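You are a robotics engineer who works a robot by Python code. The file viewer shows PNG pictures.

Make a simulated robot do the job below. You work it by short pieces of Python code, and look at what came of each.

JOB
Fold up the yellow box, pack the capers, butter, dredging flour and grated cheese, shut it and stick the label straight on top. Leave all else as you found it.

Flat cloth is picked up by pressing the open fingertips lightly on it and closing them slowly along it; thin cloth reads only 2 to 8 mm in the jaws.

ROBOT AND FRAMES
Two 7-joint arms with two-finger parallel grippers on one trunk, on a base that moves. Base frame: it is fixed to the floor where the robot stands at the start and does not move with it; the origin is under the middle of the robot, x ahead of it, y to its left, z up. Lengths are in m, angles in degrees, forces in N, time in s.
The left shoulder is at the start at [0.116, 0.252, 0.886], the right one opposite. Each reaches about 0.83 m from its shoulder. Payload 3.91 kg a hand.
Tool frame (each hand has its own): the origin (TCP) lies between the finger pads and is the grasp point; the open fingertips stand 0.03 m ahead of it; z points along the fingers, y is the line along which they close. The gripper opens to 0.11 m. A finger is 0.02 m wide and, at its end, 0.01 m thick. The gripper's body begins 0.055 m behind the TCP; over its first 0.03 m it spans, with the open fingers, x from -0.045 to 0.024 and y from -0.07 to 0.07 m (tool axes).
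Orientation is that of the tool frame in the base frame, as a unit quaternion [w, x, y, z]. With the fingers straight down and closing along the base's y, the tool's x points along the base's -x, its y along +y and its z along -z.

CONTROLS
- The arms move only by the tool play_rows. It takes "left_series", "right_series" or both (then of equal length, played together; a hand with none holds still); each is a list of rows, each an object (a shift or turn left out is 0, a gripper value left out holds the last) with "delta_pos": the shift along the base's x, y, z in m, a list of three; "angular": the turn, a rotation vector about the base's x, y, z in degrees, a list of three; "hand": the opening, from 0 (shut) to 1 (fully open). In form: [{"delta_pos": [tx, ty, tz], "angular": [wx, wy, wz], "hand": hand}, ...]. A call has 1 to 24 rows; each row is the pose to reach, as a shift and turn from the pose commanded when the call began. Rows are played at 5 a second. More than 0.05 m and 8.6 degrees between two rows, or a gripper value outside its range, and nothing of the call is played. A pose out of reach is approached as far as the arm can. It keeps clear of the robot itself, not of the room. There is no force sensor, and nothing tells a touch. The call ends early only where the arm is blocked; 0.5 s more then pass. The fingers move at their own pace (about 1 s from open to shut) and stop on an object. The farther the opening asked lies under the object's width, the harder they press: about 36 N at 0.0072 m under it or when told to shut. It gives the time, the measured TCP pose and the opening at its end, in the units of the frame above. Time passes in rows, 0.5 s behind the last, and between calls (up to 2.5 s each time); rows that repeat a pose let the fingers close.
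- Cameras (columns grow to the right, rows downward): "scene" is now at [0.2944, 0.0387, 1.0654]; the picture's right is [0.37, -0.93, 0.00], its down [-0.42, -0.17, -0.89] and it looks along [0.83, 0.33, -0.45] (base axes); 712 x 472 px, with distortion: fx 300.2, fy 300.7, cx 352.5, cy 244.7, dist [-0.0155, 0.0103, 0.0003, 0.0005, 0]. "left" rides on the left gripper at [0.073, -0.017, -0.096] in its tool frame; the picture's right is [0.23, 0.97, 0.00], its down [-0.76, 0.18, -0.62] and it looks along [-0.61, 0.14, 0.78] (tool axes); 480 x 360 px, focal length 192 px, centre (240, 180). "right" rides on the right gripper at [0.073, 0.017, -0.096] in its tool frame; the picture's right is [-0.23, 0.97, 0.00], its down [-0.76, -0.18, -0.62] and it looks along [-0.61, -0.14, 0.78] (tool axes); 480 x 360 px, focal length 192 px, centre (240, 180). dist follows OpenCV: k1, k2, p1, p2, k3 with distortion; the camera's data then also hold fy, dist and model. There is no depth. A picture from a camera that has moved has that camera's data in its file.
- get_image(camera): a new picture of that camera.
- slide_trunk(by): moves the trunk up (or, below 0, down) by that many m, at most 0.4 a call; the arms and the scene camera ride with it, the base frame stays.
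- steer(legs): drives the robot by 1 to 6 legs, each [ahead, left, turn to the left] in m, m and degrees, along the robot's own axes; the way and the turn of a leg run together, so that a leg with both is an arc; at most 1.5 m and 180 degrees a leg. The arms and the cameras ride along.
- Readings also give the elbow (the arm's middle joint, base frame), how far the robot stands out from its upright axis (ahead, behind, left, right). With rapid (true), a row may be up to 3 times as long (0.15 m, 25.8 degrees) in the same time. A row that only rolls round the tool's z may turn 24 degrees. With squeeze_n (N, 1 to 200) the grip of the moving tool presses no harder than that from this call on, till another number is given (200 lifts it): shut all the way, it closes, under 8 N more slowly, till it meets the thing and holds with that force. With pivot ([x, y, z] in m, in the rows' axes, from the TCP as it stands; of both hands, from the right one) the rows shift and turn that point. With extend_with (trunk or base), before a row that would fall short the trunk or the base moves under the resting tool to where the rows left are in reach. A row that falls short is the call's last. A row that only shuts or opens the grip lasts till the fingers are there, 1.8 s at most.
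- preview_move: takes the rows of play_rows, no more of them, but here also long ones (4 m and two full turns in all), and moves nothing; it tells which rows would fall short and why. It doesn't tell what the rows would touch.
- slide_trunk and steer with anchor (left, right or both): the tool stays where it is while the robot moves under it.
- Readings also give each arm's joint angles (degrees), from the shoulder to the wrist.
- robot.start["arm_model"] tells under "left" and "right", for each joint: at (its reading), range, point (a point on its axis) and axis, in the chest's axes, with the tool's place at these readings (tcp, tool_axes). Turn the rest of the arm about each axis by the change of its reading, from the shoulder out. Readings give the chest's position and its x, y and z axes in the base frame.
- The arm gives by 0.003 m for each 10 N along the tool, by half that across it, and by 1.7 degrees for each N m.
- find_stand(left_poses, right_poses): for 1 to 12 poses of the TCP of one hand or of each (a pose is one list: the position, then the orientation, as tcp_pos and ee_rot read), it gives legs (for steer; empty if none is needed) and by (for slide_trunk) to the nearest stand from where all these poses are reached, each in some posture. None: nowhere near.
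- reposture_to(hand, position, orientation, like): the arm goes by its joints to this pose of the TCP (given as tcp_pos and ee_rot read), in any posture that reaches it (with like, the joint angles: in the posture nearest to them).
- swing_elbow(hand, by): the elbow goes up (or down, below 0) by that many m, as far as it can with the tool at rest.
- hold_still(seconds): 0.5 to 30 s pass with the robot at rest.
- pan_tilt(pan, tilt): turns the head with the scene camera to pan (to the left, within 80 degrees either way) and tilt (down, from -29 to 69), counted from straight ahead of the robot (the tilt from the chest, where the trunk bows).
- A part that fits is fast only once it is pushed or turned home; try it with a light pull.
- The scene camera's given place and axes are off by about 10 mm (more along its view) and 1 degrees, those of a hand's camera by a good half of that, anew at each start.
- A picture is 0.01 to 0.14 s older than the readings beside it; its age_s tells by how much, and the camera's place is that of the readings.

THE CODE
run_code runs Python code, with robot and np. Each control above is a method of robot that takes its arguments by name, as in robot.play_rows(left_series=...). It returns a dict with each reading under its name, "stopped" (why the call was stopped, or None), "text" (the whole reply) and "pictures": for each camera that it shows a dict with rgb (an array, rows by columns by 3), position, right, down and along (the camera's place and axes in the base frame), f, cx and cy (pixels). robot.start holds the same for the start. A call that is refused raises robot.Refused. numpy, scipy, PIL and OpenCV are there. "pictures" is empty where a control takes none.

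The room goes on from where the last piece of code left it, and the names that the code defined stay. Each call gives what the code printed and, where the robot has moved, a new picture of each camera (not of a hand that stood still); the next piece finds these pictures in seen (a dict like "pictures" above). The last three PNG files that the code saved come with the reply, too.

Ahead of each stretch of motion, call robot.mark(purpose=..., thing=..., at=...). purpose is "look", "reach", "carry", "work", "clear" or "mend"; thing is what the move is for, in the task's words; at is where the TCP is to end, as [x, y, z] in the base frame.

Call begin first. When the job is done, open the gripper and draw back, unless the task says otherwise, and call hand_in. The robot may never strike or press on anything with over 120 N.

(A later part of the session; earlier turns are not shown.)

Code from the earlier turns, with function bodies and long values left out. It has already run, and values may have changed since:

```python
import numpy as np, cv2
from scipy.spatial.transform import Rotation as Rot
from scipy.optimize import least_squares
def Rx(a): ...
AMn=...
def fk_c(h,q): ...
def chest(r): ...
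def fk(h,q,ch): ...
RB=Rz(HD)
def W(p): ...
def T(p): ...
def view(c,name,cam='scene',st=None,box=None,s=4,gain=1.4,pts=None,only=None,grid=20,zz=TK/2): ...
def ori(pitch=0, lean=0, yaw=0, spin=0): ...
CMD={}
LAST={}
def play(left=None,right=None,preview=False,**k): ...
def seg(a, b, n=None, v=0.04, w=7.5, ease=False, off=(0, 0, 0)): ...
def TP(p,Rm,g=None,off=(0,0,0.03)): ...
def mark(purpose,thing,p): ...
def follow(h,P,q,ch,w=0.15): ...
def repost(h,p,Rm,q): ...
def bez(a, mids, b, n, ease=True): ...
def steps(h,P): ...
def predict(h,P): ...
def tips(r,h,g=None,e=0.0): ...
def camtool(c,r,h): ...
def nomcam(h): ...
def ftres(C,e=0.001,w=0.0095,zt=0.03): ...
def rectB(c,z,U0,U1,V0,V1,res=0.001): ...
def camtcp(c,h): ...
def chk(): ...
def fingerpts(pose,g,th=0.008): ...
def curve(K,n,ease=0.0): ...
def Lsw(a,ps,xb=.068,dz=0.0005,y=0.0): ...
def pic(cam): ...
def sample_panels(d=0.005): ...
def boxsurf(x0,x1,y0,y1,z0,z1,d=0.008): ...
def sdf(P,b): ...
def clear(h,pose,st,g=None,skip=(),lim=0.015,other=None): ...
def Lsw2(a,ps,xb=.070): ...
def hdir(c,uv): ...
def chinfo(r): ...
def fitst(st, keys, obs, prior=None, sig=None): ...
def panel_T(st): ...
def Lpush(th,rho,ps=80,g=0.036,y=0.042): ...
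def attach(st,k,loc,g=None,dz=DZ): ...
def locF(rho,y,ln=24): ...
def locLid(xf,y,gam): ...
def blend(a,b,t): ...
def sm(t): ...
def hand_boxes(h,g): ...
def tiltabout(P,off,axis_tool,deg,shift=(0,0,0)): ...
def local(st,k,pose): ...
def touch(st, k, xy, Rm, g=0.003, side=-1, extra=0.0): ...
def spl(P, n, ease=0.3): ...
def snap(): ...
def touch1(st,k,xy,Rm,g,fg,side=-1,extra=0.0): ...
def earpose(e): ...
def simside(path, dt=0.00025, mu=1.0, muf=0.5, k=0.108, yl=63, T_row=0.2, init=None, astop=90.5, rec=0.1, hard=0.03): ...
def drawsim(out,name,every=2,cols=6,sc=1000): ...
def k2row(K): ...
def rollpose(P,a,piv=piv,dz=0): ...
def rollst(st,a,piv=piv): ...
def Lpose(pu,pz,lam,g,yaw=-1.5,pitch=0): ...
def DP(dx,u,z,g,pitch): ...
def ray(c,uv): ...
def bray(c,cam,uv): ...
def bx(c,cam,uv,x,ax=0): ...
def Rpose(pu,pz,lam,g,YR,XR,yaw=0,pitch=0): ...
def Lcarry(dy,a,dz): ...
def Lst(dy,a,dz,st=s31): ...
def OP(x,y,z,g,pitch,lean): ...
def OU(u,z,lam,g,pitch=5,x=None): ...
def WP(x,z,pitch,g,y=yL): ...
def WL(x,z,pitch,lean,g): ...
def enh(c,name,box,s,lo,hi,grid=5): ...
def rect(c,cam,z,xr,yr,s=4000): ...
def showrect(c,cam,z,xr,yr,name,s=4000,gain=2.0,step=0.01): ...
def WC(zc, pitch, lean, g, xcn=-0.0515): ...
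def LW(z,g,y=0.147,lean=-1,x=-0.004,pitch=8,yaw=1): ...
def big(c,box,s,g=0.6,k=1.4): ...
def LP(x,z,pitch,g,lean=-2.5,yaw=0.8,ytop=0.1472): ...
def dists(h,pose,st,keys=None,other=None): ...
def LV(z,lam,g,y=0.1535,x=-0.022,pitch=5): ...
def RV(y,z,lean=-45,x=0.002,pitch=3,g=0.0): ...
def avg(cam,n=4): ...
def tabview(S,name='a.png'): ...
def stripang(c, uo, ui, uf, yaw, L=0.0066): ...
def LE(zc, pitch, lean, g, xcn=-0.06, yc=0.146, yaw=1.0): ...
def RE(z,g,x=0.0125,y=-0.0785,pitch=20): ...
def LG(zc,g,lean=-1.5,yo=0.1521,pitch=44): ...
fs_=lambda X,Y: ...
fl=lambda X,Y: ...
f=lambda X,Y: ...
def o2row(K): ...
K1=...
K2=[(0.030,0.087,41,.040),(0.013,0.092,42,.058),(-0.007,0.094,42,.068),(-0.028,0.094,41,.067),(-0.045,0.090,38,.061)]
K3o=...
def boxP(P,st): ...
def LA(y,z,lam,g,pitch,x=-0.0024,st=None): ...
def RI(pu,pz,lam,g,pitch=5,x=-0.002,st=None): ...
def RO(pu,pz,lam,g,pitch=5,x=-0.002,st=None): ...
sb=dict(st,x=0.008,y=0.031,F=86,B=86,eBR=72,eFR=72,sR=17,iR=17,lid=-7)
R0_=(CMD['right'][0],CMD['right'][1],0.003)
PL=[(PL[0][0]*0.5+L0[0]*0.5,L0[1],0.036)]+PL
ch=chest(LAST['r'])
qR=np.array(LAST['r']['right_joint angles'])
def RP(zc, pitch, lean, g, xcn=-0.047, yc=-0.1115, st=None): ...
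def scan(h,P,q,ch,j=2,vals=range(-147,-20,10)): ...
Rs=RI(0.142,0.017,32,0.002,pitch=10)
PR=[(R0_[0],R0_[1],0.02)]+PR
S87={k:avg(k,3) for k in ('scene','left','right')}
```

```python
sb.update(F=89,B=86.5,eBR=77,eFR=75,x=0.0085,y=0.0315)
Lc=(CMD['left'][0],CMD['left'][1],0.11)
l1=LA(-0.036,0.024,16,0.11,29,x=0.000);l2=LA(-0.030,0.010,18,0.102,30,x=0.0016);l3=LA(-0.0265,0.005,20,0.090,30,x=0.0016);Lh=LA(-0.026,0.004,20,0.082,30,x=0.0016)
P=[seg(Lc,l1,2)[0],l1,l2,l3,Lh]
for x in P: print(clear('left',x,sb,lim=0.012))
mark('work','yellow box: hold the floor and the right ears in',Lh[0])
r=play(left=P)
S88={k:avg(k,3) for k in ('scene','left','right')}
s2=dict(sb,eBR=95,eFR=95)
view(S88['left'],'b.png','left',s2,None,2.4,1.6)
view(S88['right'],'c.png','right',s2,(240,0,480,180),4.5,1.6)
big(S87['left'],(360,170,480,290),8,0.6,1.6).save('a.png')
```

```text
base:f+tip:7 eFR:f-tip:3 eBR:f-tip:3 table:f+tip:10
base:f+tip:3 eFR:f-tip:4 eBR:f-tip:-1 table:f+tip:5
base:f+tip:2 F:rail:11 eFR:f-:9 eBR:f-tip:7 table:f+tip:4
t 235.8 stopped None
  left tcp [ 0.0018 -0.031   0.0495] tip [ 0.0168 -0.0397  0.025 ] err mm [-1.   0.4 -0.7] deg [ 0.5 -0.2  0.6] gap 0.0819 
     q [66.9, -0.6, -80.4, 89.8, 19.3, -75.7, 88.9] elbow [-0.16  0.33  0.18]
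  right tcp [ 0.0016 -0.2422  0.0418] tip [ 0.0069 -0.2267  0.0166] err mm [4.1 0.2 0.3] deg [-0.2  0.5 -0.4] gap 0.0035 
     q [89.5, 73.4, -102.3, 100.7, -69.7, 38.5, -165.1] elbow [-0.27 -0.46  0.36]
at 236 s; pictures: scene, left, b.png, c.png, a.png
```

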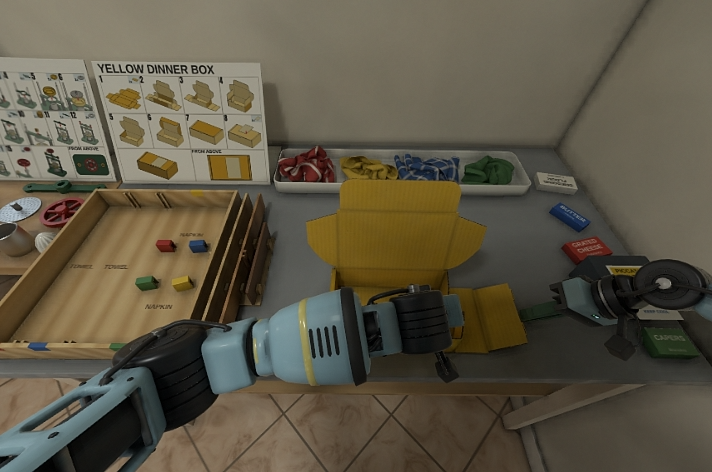

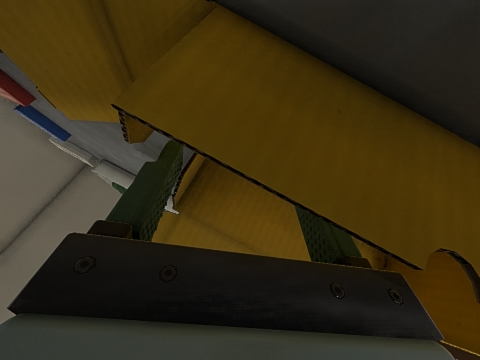

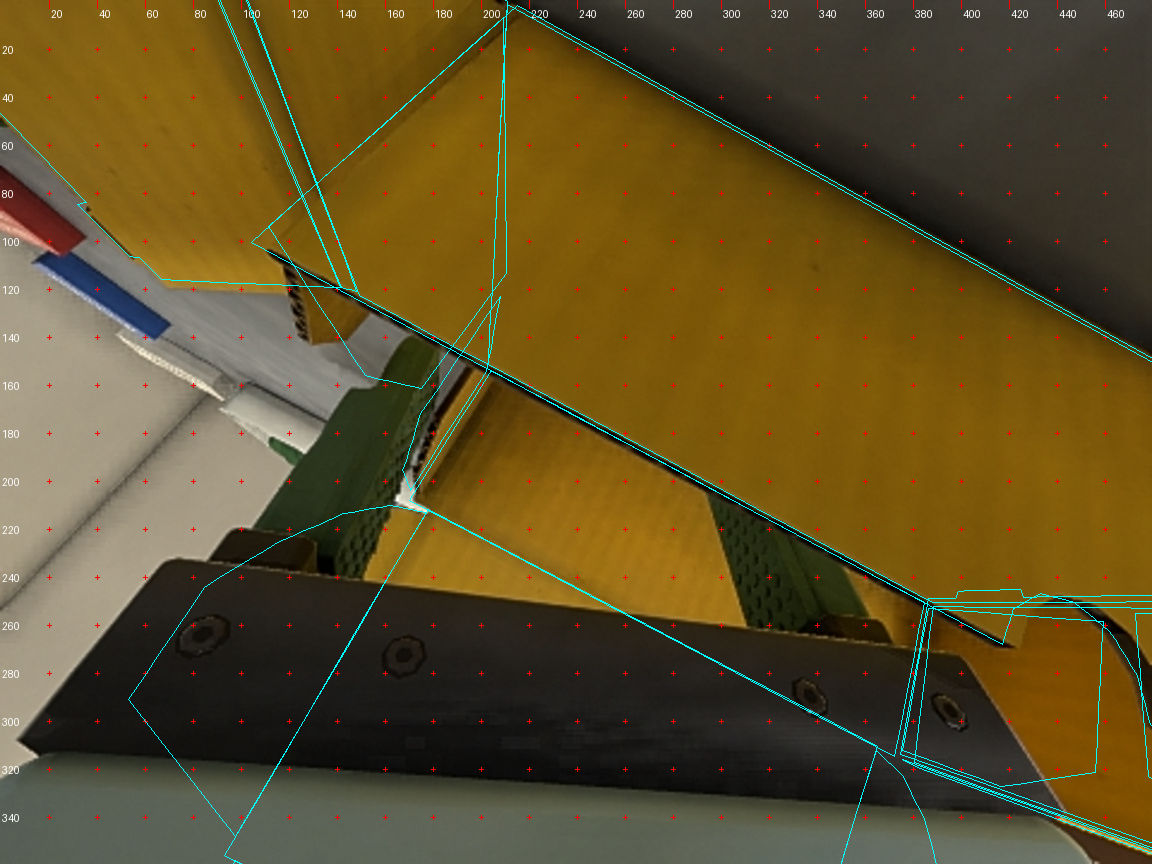

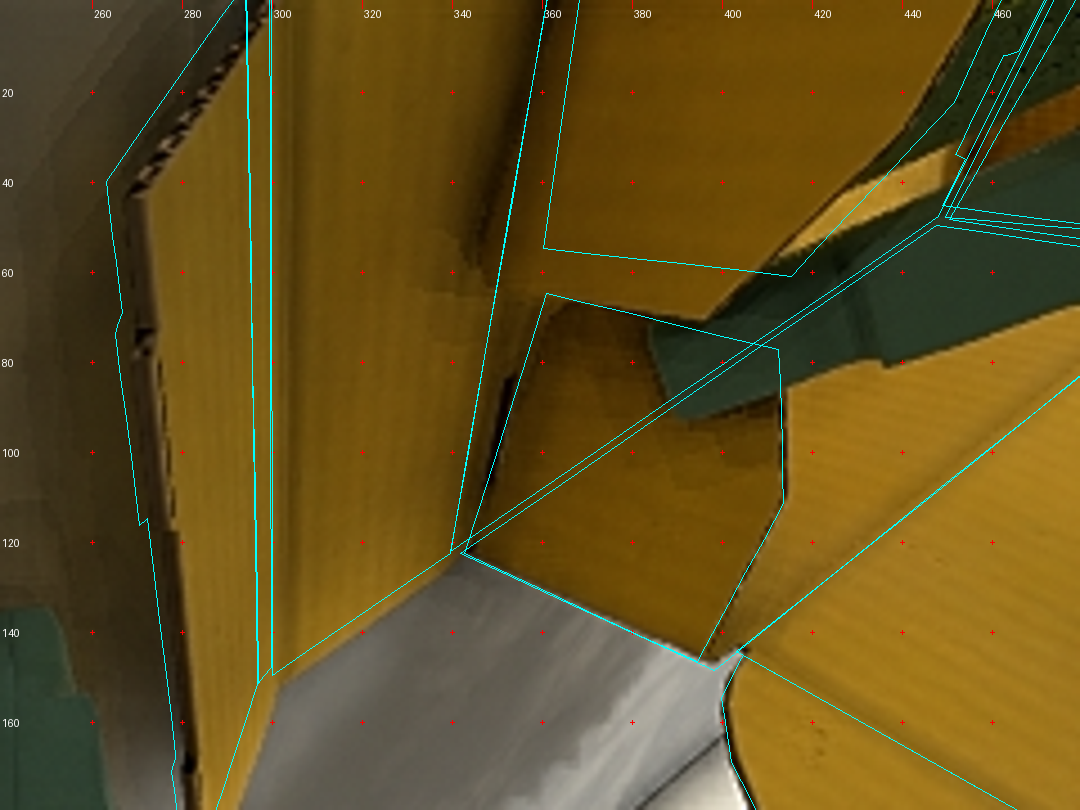

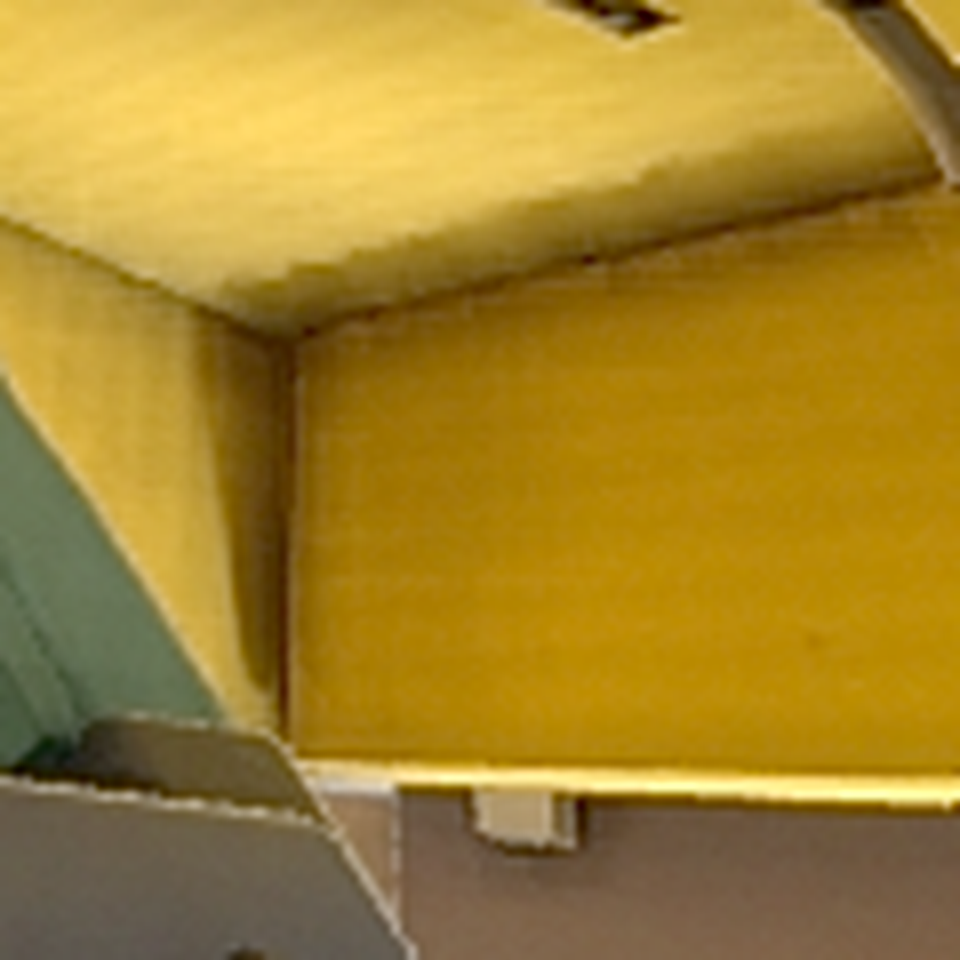

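```python
Lc=(CMD['left'][0],CMD['left'][1],0.082)
m1=LA(-0.031,0.010,17,0.098,30,x=0.0016);m2=LA(-0.036,0.011,13,0.108,30,x=0.001);m3=LA(-0.035,0.010,11,0.108,30,x=-0.0025);m4=LA(-0.029,0.007,12,0.095,30,x=-0.0025);Lh=LA(-0.026,0.0035,14,0.079,30,x=-0.002)
P=[m1,m2,m3,m4,Lh]
for x in P: print(clear('left',x,sb,lim=0.012))
mark('mend','yellow box: front right ear in',Lh[0])
r=play(left=P)
S89={k:avg(k,3) for k in ('scene','left','right')}
view(S89['left'],'b.png','left',s2,None,2.4,1.6)
view(S89['right'],'c.png','right',s2,(240,0,480,180),4.5,1.6)
```

```text
base:f+tip:7 eFR:f-tip:1 eBR:f-tip:0 table:f+tip:10
base:f+tip:8 table:f+tip:11
base:f+tip:7 table:f+tip:10
base:f+tip:4 F:rail:11 eFR:f-:-4 eBR:f-tip:-2 table:f+tip:7
base:f+tip:1 F:rail:10 eFR:f-:5 eBR:f-tip:6 table:f+tip:4
t 237.2 stopped None
  left tcp [-0.0021 -0.0346  0.0451] tip [ 0.0129 -0.0406  0.0198] err mm [-1.2 -0.2 -0.2] deg [0.7 0.  0.8] gap 0.0785 
     q [67.6, -3.7, -81.5, 86.7, 19.1, -80.7, 87.1] elbow [-0.16  0.31  0.19]
  right tcp [ 0.0016 -0.2419  0.0423] tip [ 0.0069 -0.2265  0.0171] err mm [4.1 0.5 0.8] deg [-0.2  0.5 -0.4] gap 0.0035 
     q [89.6, 73.4, -102.3, 100.7, -69.6, 38.5, -165.1] elbow [-0.27 -0.46  0.36]
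at 237 s; pictures: scene, left, b.png, c.png
```

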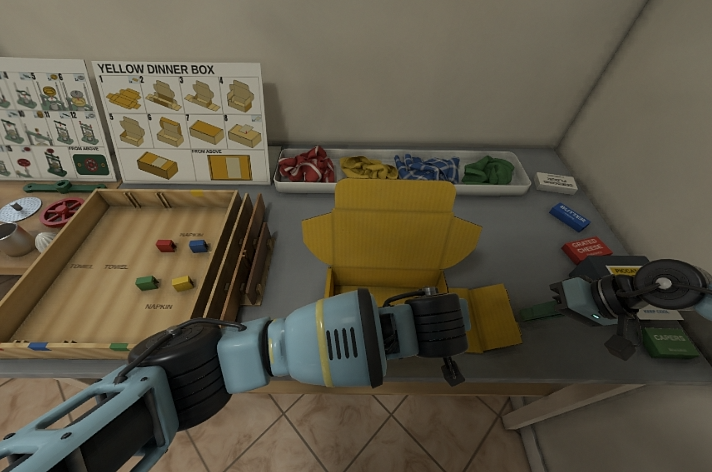

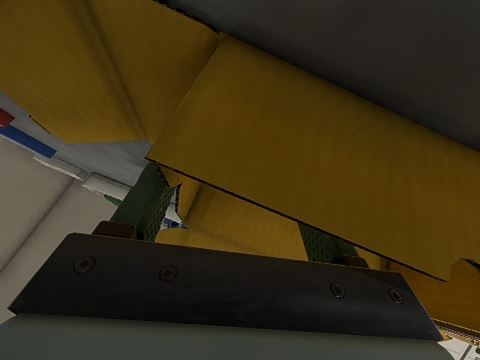

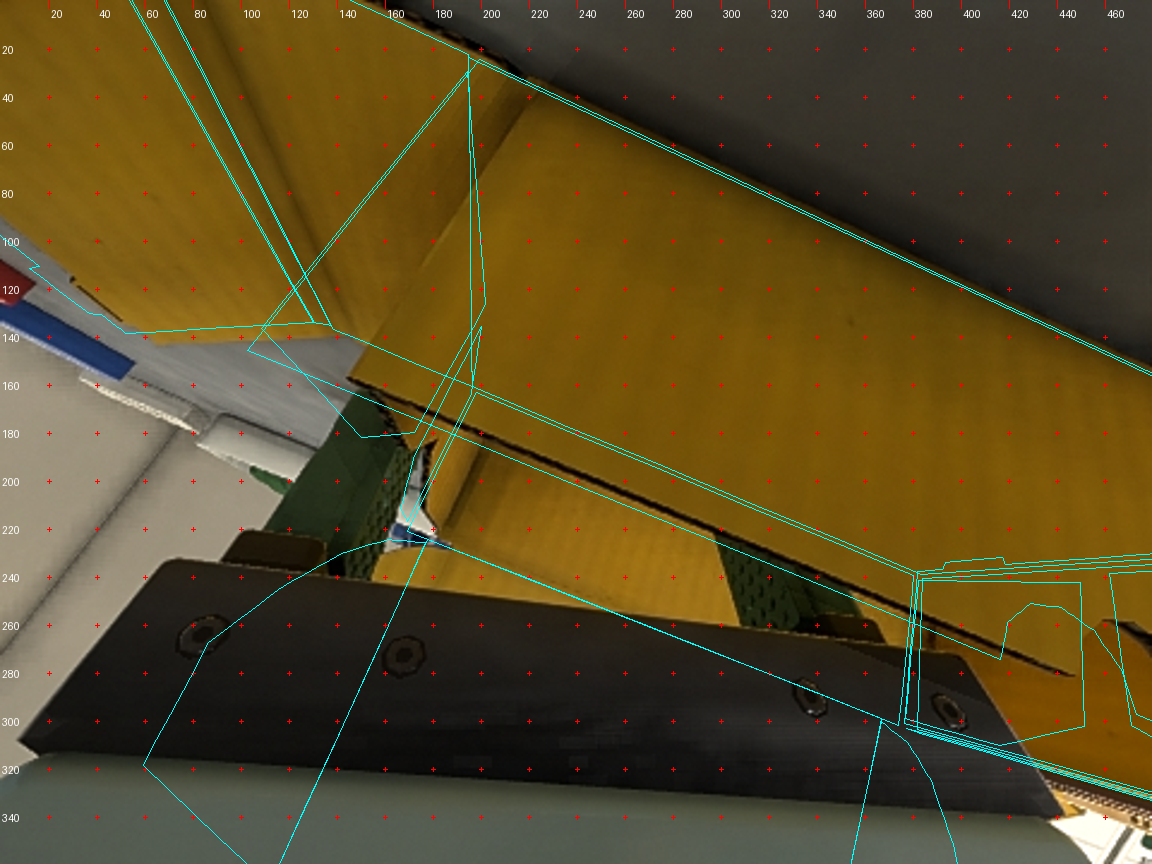

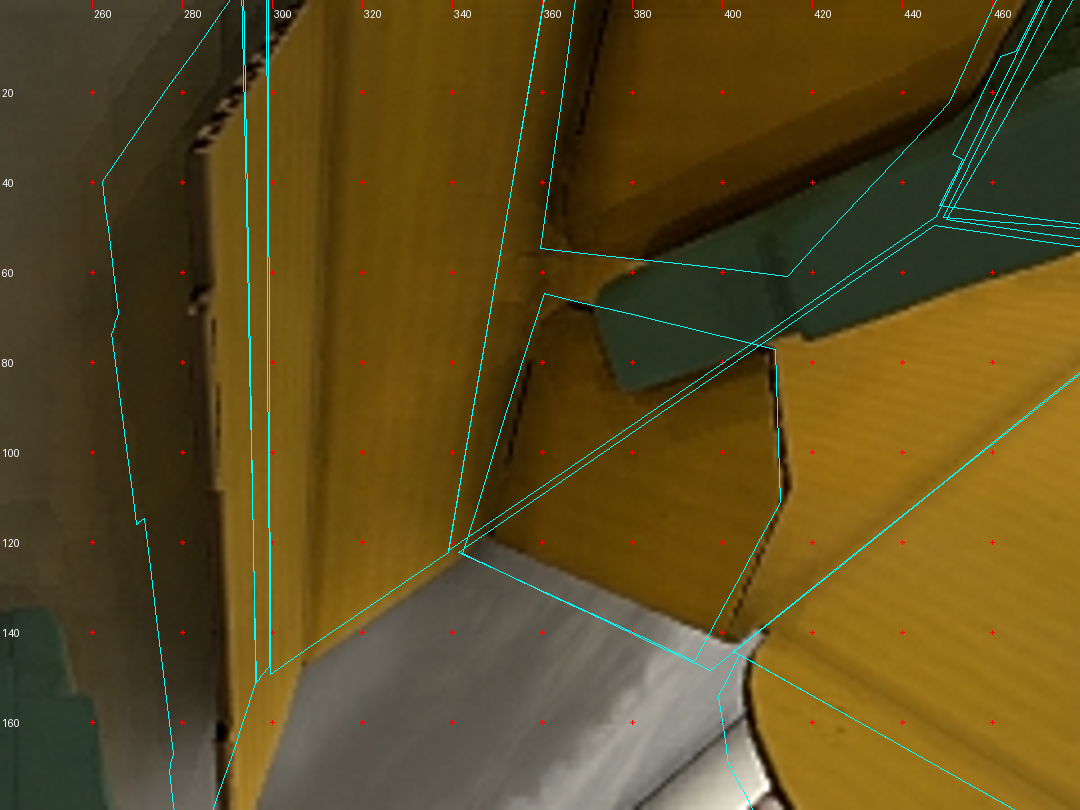

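```python
Lp,Rp,Sp=S89['left'],S89['right'],S89['scene']
obs=[(Lp,'left','F',(-0.1328,-0.1124,0),(145,157)),(Lp,'left','F',(-0.1328,-0.0105,0),(447,281)),(Lp,'left','B',(0.1335,-0.1124),(182,224)),
(Lp,'left','iR',(0.0615,-0.251),(63,142)),(Lp,'left','oR',(0.068,-0.18),(143,139)),
(Rp,'right','iR',(-0.0615,-0.251),(284,33)),(Rp,'right','oR',(0.068,-0.18),(307,147)),(Rp,'right','B',(0.0675,-0.1124),(348,119)),(Rp,'right','B',(0.1335,-0.1124),(408,142)),
(Rp,'right','eBR',(0.0695,-0.176),(364,66)),(Rp,'right','eBR',(0.115,-0.176),(410,77)),(Rp,'right','eFR',(-0.0695,-0.176),(365,55)),(Lp,'left','eBR',(0.1285,-0.151),(177,207))]
s3=fitst(dict(sb,y=0.041,eBR=86,eFR=86),['x','y','yaw','F','B','eBR','eFR','sR'],obs)
view(Lp,'b.png','left',s3,None,2.4,1.6)
view(Rp,'c.png','right',s3,(240,0,480,180),4.5,1.6)
```

```text
{'x': 0.0137, 'y': 0.0422, 'yaw': -1.7, 'F': 86.3, 'B': 89.9, 'eBR': 89.8, 'eFR': 90.0, 'sR': 17.4} [-2.1, 2.4, 0.4, 5.4, -3.5, 0.9, -0.2, 1.5, 4.6, 2.2, -0.8, -0.8, -1.3, -0.6, -1.6, 1.8, -4.1, 1.2, -4.4, -1.0, 0.5, -3.2, 0.7, 1.3, -1.2, 5.0]
at 237 s; pictures: b.png, c.png
```

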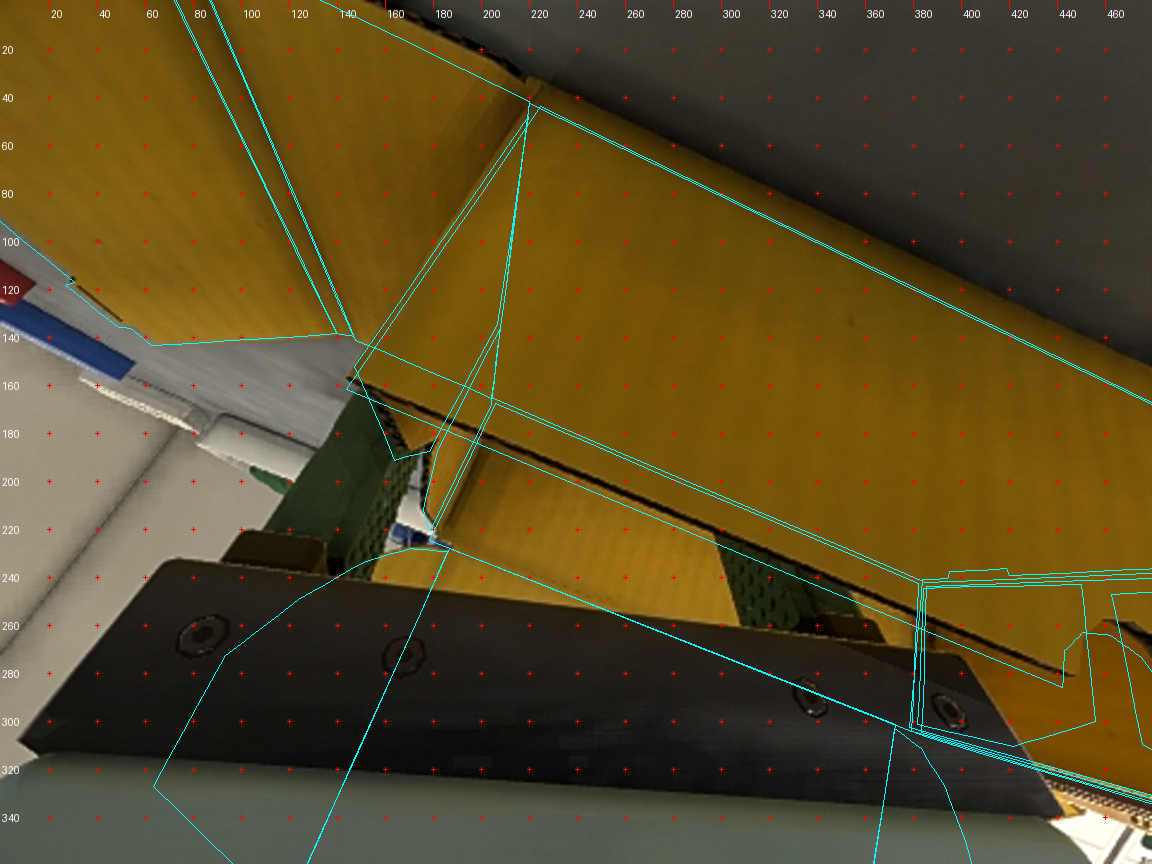

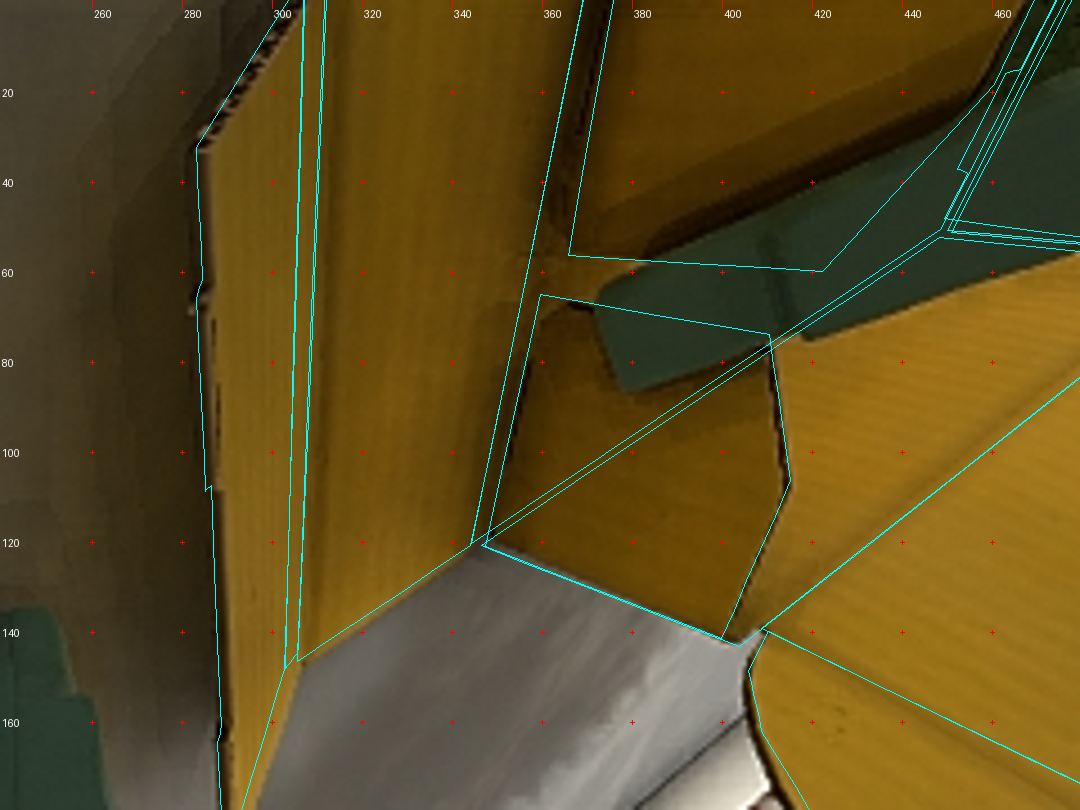

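```python
obs2=obs+[(Lp,'left','base',(-0.0675,-0.115,0.001),(219,31)),(Lp,'left','base',(-0.0675,-0.115,0.001),(219,31))]
s3=fitst(s3,['x','y','yaw','F','B','eBR','eFR','sR'],obs2)
sb_old=dict(sb);sb.update(x=0.0115,y=0.0425,yaw=-1.4,F=89,B=88)
Lh2=LA(-0.026,0.0015,15,0.074,30,x=-0.002,st=sb_old)
Lc=(CMD['left'][0],CMD['left'][1],0.079)
K1=[(0.136,0.015,33,.002),(0.121,0.014,34,.002),(0.108,0.017,36,.002),(0.098,0.026,37,.002),(0.089,0.040,38,.002),(0.077,0.056,38,.003),(0.062,0.070,39,.010),(0.046,0.080,40,.022),(0.037,0.084,40.5,.031)]
PR=[RI(*k,pitch=10,x=-0.003) for k in K1]
print(steps('right',PR));predict('right',PR);print(clear('right',PR[-1],sb,skip=('oR','sR','iR'),other=Lh2))
mark('work','yellow box: right side wall up',PR[-1][0])
r=play(left=seg(Lc,Lh2,2),right=PR)
S90={k:avg(k,3) for k in ('scene','left','right')}
s4=dict(sb,eBR=94,eFR=94,oR=49,sR=33,iR=31)
view(S90['scene'],'a.png','scene',s4,(290,170,570,390),4.5,1.4)
view(S90['left'],'b.png','left',s4,None,2.4,1.6)
view(S90['right'],'c.png','right',s4,None,2.4,1.6)
```

```text
{'x': 0.0089, 'y': 0.0423, 'yaw': -0.8, 'F': 89.8, 'B': 88.3, 'eBR': 87.0, 'eFR': 91.0, 'sR': 17.8} [-5.6, 3.2, 0.0, 5.6, -2.4, 1.1, 0.2, 2.0, 5.2, 1.7, -1.3, -2.5, -0.5, -2.3, -0.6, -0.7, -3.1, -0.2, -4.1, -2.4, 1.4, -3.0, -1.6, -2.8, -3.6, 5.3, -0.1, 3.4, -0.1, 3.4]
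(np.float64(0.02), np.float64(2.0))
right err 0.0 margin [86. 74. 50. 32. 82. 73. 11.] step 5.0 end [  71.   69.  -74.  112.  -82.   42. -145.] elbow end [-0.27 -0.45  0.32] y range -0.46 -0.45
OTHER:f+tip:27
t 239.4 stopped None
  left tcp [-0.0029 -0.031   0.0436] tip [ 0.0123 -0.0372  0.0185] err mm [-2.1  0.3  0.3] deg [ 1.2 -0.5  0.6] gap 0.0736 
     q [67.1, -2.9, -81.5, 87.4, 18.5, -80.0, 87.3] elbow [-0.16  0.31  0.19]
  right tcp [ 0.0023 -0.1397  0.1003] tip [ 0.0079 -0.1206  0.0778] err mm [3.5 0.5 3.9] deg [ 0.1  0.5 -0.2] gap 0.0305 
     q [93.5, 69.0, -101.0, 111.1, -73.5, 34.5, -148.2] elbow [-0.24 -0.45  0.36]
at 239 s; pictures: scene, right, left, a.png, b.png, c.png
```

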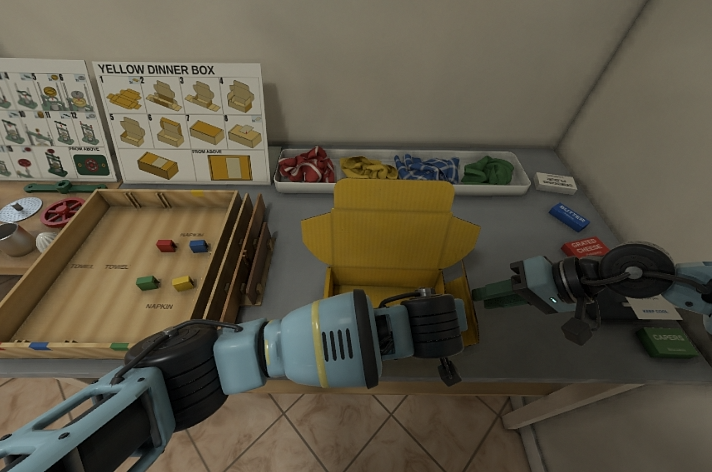

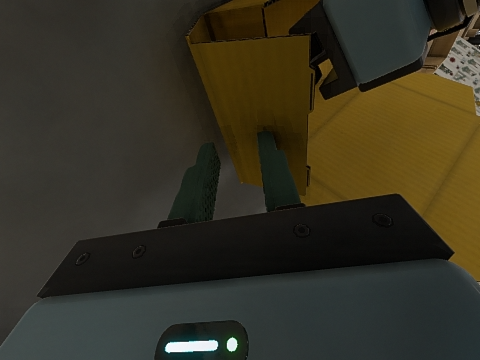

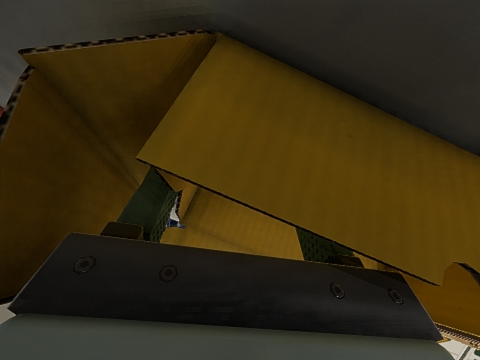

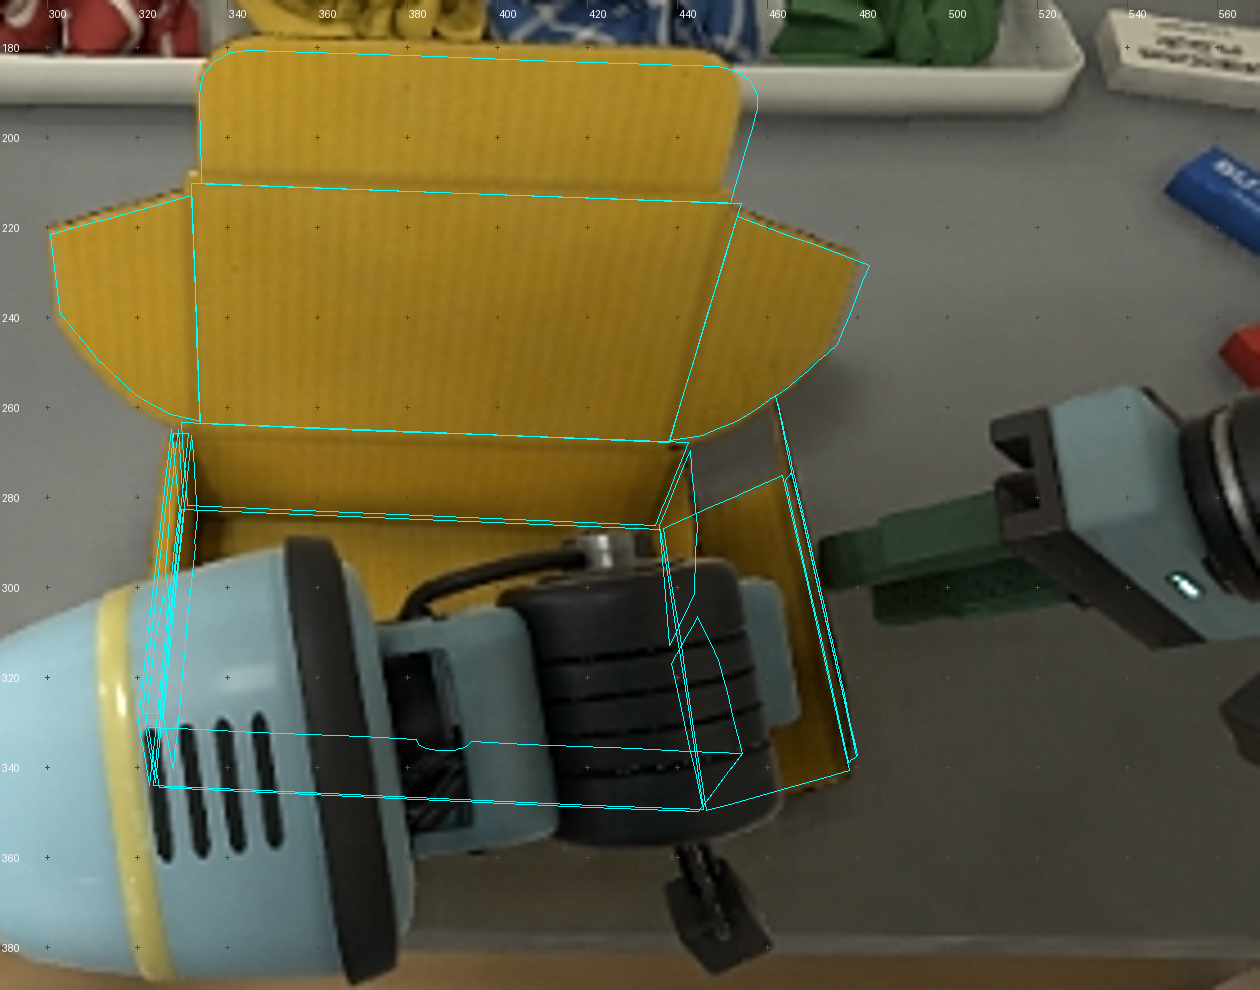

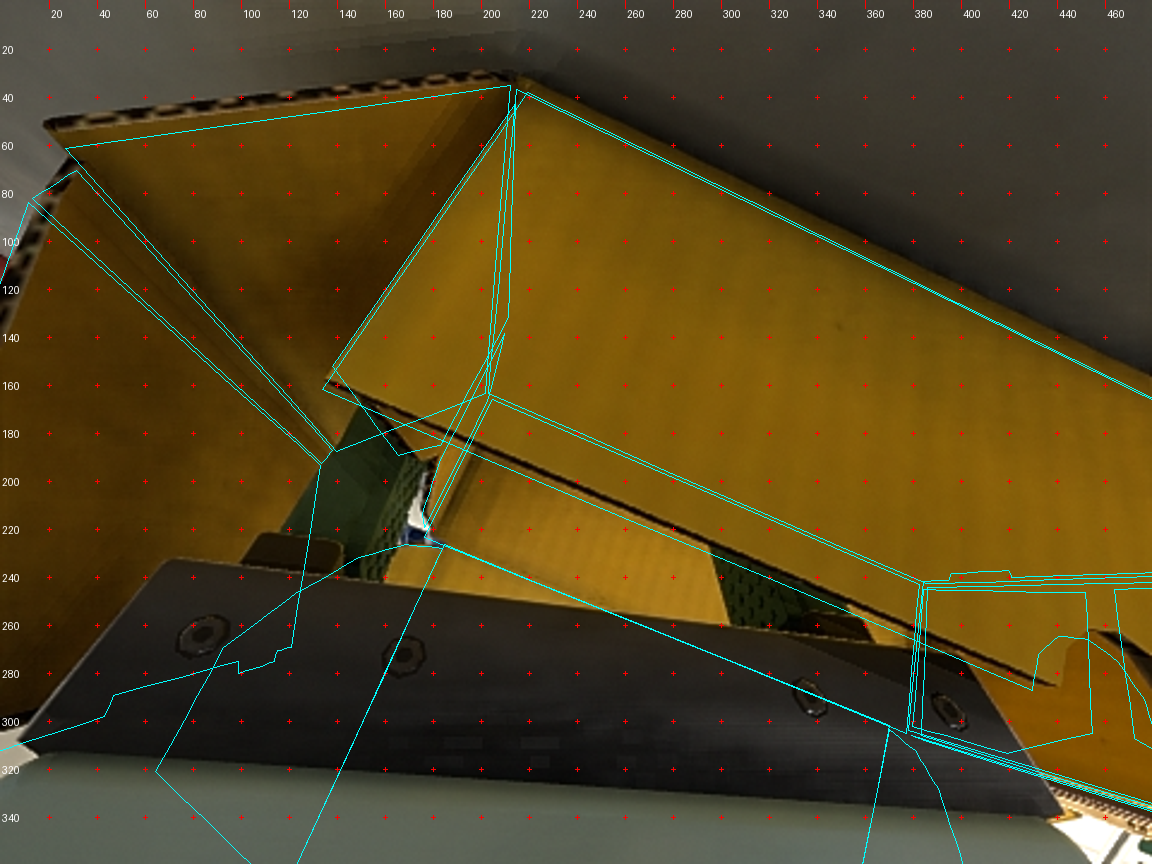

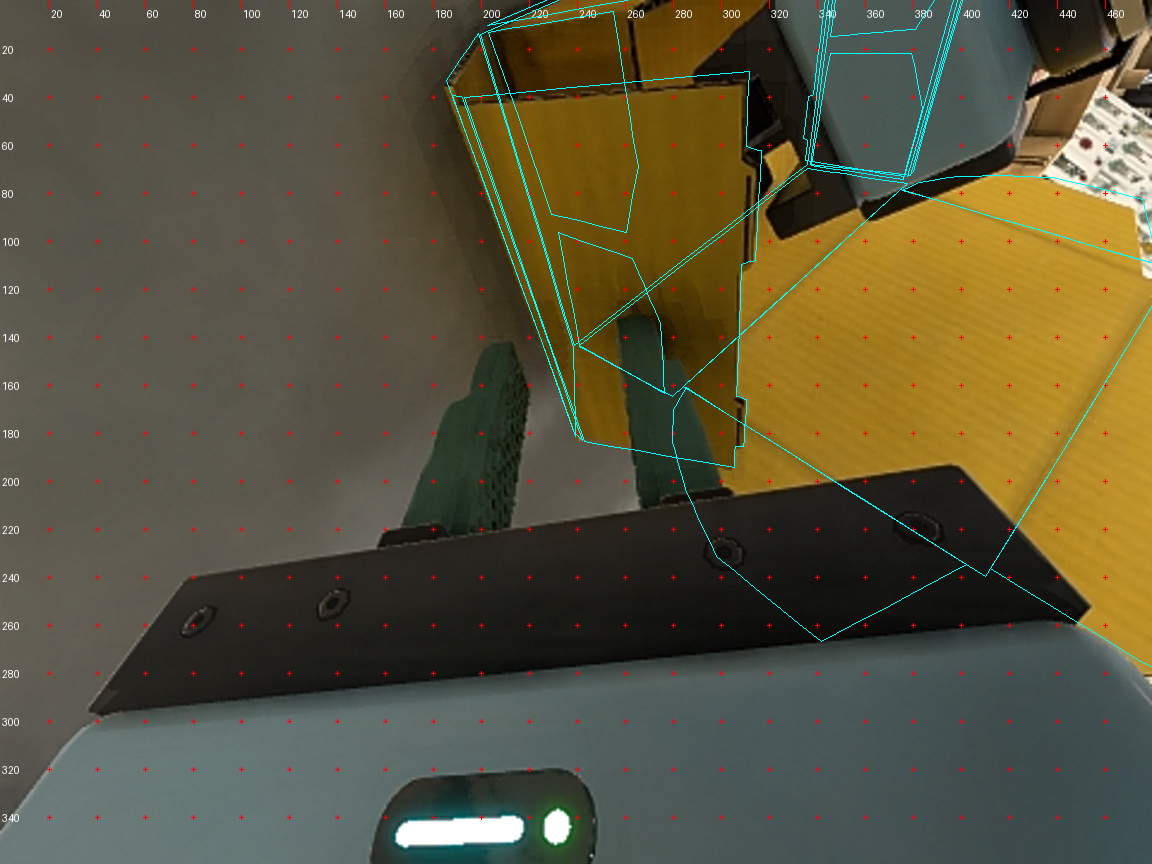

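```python
sb.update(x=0.009,y=0.043,yaw=-0.8)
LK=[(20,.074,26),(25.5,.071,22),(30.5,.062,18),(34,.048,15),(36,.031,13),(36,.015,12),(36,.003,12)]
PL=[]
for i,(lam,g,pt) in enumerate(LK):
    p_=LA(-0.026,0.001,lam,g,pt,x=-0.002,st=sb_old)
    gl=0.4*g+0.6*(LK[i-1][1] if i else 0.074)
    PL.append((p_[0],p_[1],gl))
PL.append((PL[-1][0],PL[-1][1],0.003))
Rc=(CMD['right'][0],CMD['right'][1],0.031)
K2=[(0.033,0.085,41,.036),(0.026,0.087,41,.044),(0.013,0.090,42,.057),(-0.003,0.092,42,.066),(-0.019,0.093,41.5,.067),(-0.033,0.092,40,.065),(-0.0445,0.088,38,.061)]
PR=[Rc]+[RI(*k,pitch=10,x=-0.003) for k in K2]
print(steps('left',PL),steps('right',PR))
for a_,b_ in zip(PL,PR): print(clear('left',a_,sb,skip=('oR','sR','iR','eFR','eBR'),other=b_))
predict('left',PL);predict('right',PR)
mark('work','yellow box: right side wall upright',PR[-1][0])
r=play(left=PL,right=PR)
S91={k:avg(k,3) for k in ('scene','left','right')}
s4=dict(sb,eBR=90,eFR=90,oR=87,sR=37,iR=37)
view(S91['scene'],'a.png','scene',s4,(290,170,570,390),4.5,1.4)
view(S91['left'],'b.png','left',s4,None,2.4,1.6)
view(S91['right'],'c.png','right',s4,None,2.4,1.6)
```

```text
(np.float64(0.01), np.float64(6.8)) (np.float64(0.016), np.float64(2.0))
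base:f+tip:-1 F:rail:13 OTHER:f-:32 table:f+tip:1
base:f+tip:-1 OTHER:f-:34 table:f+tip:1
base:f+tip:-2 OTHER:f-:39 table:f+tip:-0
base:f+tip:-2 table:f+tip:-1
base:f+tip:-2 table:f+tip:-2
base:f+tip:-2 table:f+tip:-2
base:f+tip:-2 OTHER:rail:32 table:f+tip:-1
base:f+tip:-0 OTHER:rail:25 table:f+tip:1
left err 0.0 margin [104.  23.  69.  53. 115.  41.  87.] step 7.0 end [ 64.  12. -71.  90.  49. -57.  69.] elbow end [-0.17  0.4   0.18] y range 0.33 0.4
right err 0.0 margin [81. 77. 50. 29. 67. 74. 24.] step 6.0 end [  79.   60.  -84.  115.  -97.   41. -126.] elbow end [-0.22 -0.42  0.31] y range -0.45 -0.42
t 241.5 stopped None
  left tcp [0.0071 0.013  0.0344] tip [ 0.0135 -0.004   0.0105] err mm [-2.4 -2.   1.6] deg [ 0.5 -0.3  0.6] gap 0.0017 
     q [63.2, 11.7, -70.4, 90.8, 47.3, -58.8, 69.8] elbow [-0.17  0.4   0.17]
  right tcp [ 0.0005 -0.0702  0.0959] tip [ 0.0058 -0.0521  0.0726] err mm [ 1.2 -0.6  3.4] deg [ 0.1  0.6 -0.3] gap 0.0611 
     q [98.2, 59.1, -106.4, 114.4, -91.2, 32.0, -124.7] elbow [-0.2  -0.42  0.36]
at 242 s; pictures: scene, right, left, a.png, b.png, c.png
```

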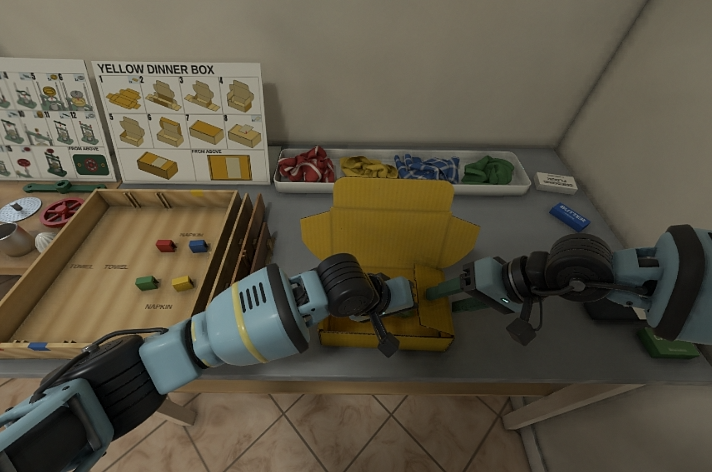

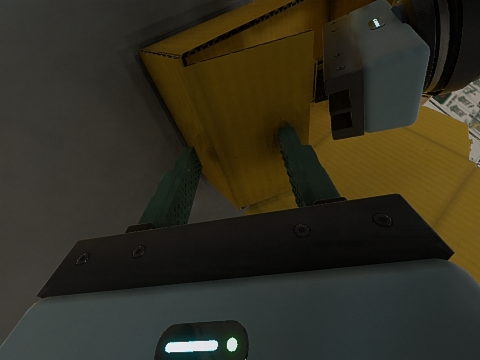

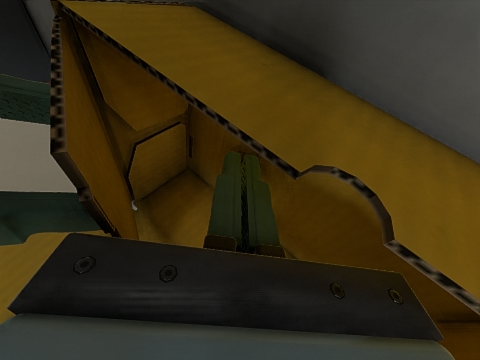

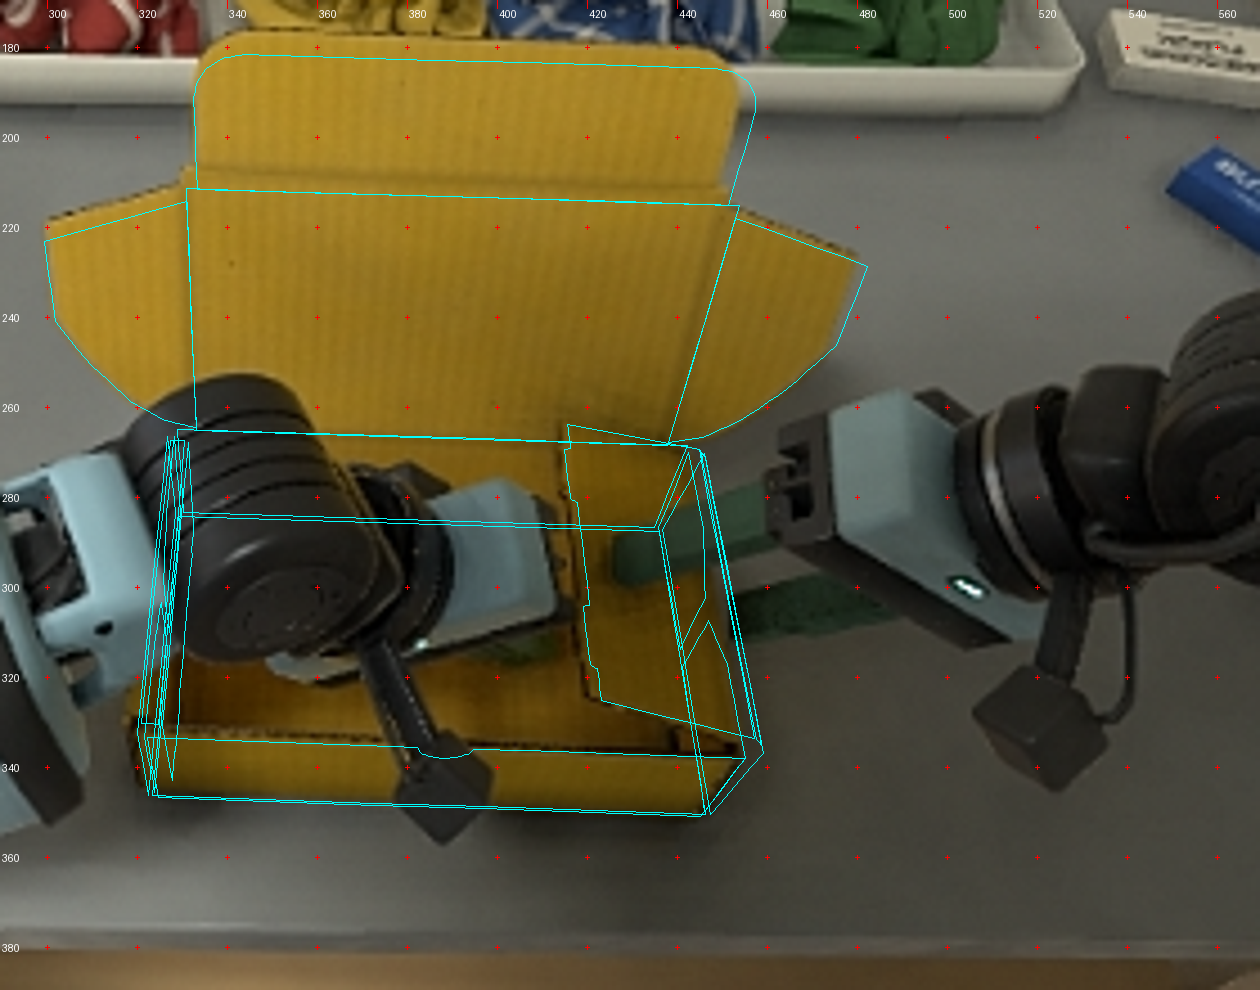

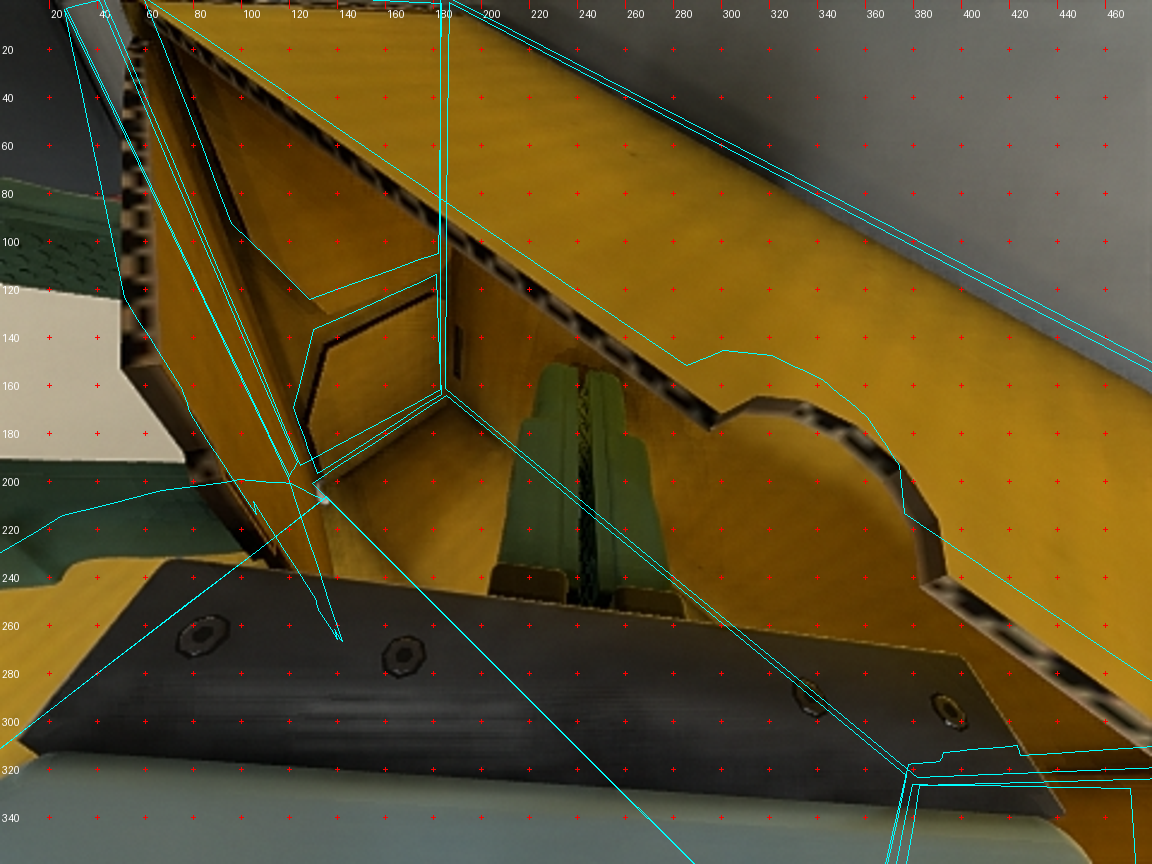

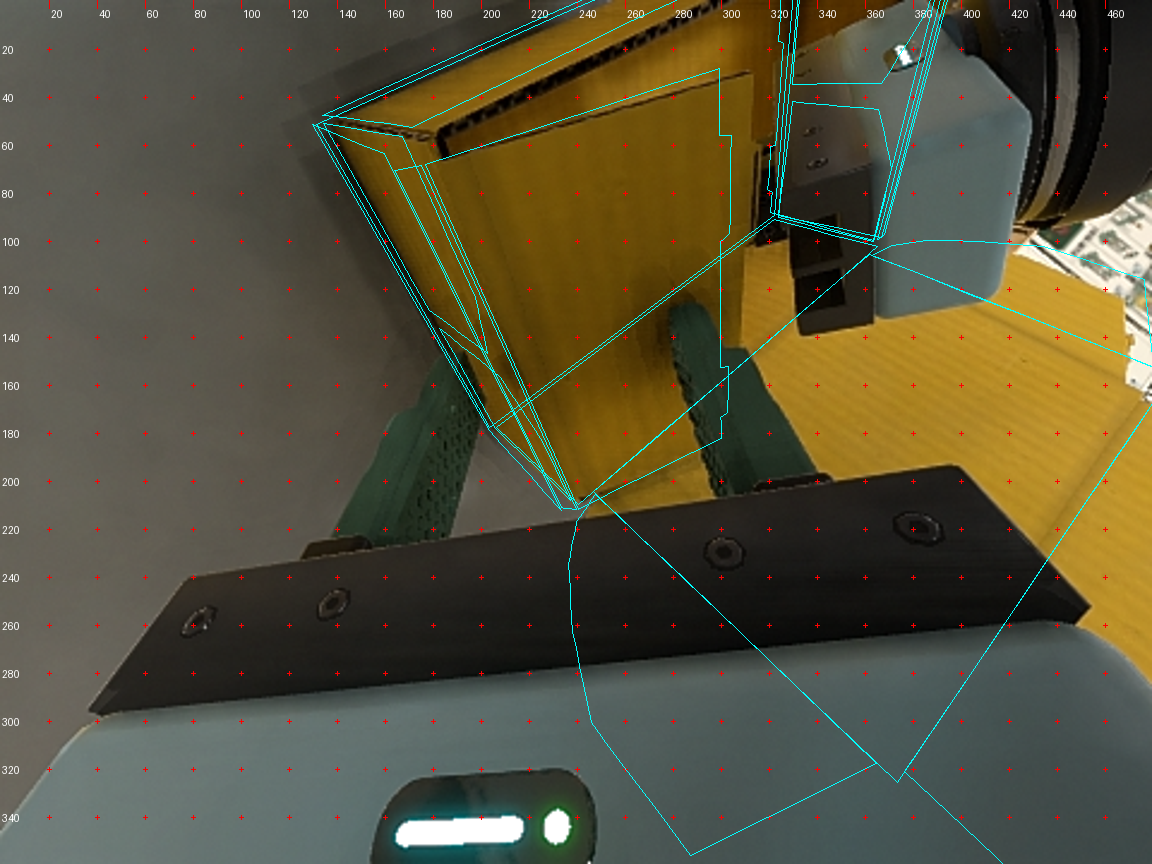

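```python
Lp,Rp,Sp=S91['left'],S91['right'],S91['scene']
obs=[(Lp,'left','F',(-0.1328,-0.0105,0),(296,178)),(Lp,'left','F',(-0.1328,0.0105,0),(384,245)),(Lp,'left','B',(0.1335,-0.1124),(135,207)),(Lp,'left','B',(0.0675,-0.1124),(186,168)),
(Lp,'left','eBR',(0.0695,-0.176),(181,121)),(Lp,'left','eBR',(0.115,-0.176),(135,144)),(Lp,'left','eFR',(-0.115,-0.176),(134,131)),
(Rp,'right','iR',(-0.0615,-0.251),(312,30)),(Rp,'right','oR',(-0.068,-0.115),(139,52)),(Rp,'right','F',(-0.1328,-0.1124),(183,55)),
(Sp,'scene','dL',(0.237,0.1605),(300,219)),(Sp,'scene','dR',(0.237,-0.1605),(478,226.5)),(Sp,'scene','oL',(-0.068,0.18),(317.5,330)),(Sp,'scene','oL',(-0.068,0.115),(321,344)),(Sp,'scene','oR',(-0.068,-0.115),(446,350.5)),(Sp,'scene','oR',(-0.068,-0.18),(456,336))]
s5=fitst(s4,['x','y','z','yaw','roll','F','B','oR','sR','lid'],obs)
view(Sp,'a.png','scene',s5,(290,170,570,390),4.5,1.4)
view(Lp,'b.png','left',s5,None,2.4,1.6)
```

```text
{'x': 0.0125, 'y': 0.0477, 'z': 0.0015, 'yaw': -1.4, 'roll': 0.4, 'F': 90.3, 'B': 86.8, 'oR': 88.7, 'sR': 33.3, 'lid': -7.8} [-0.7, 0.2, 1.2, -1.2, -2.8, -1.4, 1.7, -0.1, 2.3, -1.1, -2.6, 0.9, 0.7, 0.1, -0.2, 0.6, -0.1, -0.4, 1.0, 1.5, -1.3, -0.9, 2.0, -0.5, -0.3, -1.0, -1.2, -0.8, -1.7, -1.4, -1.1, -0.5]
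at 242 s; pictures: a.png, b.png
```

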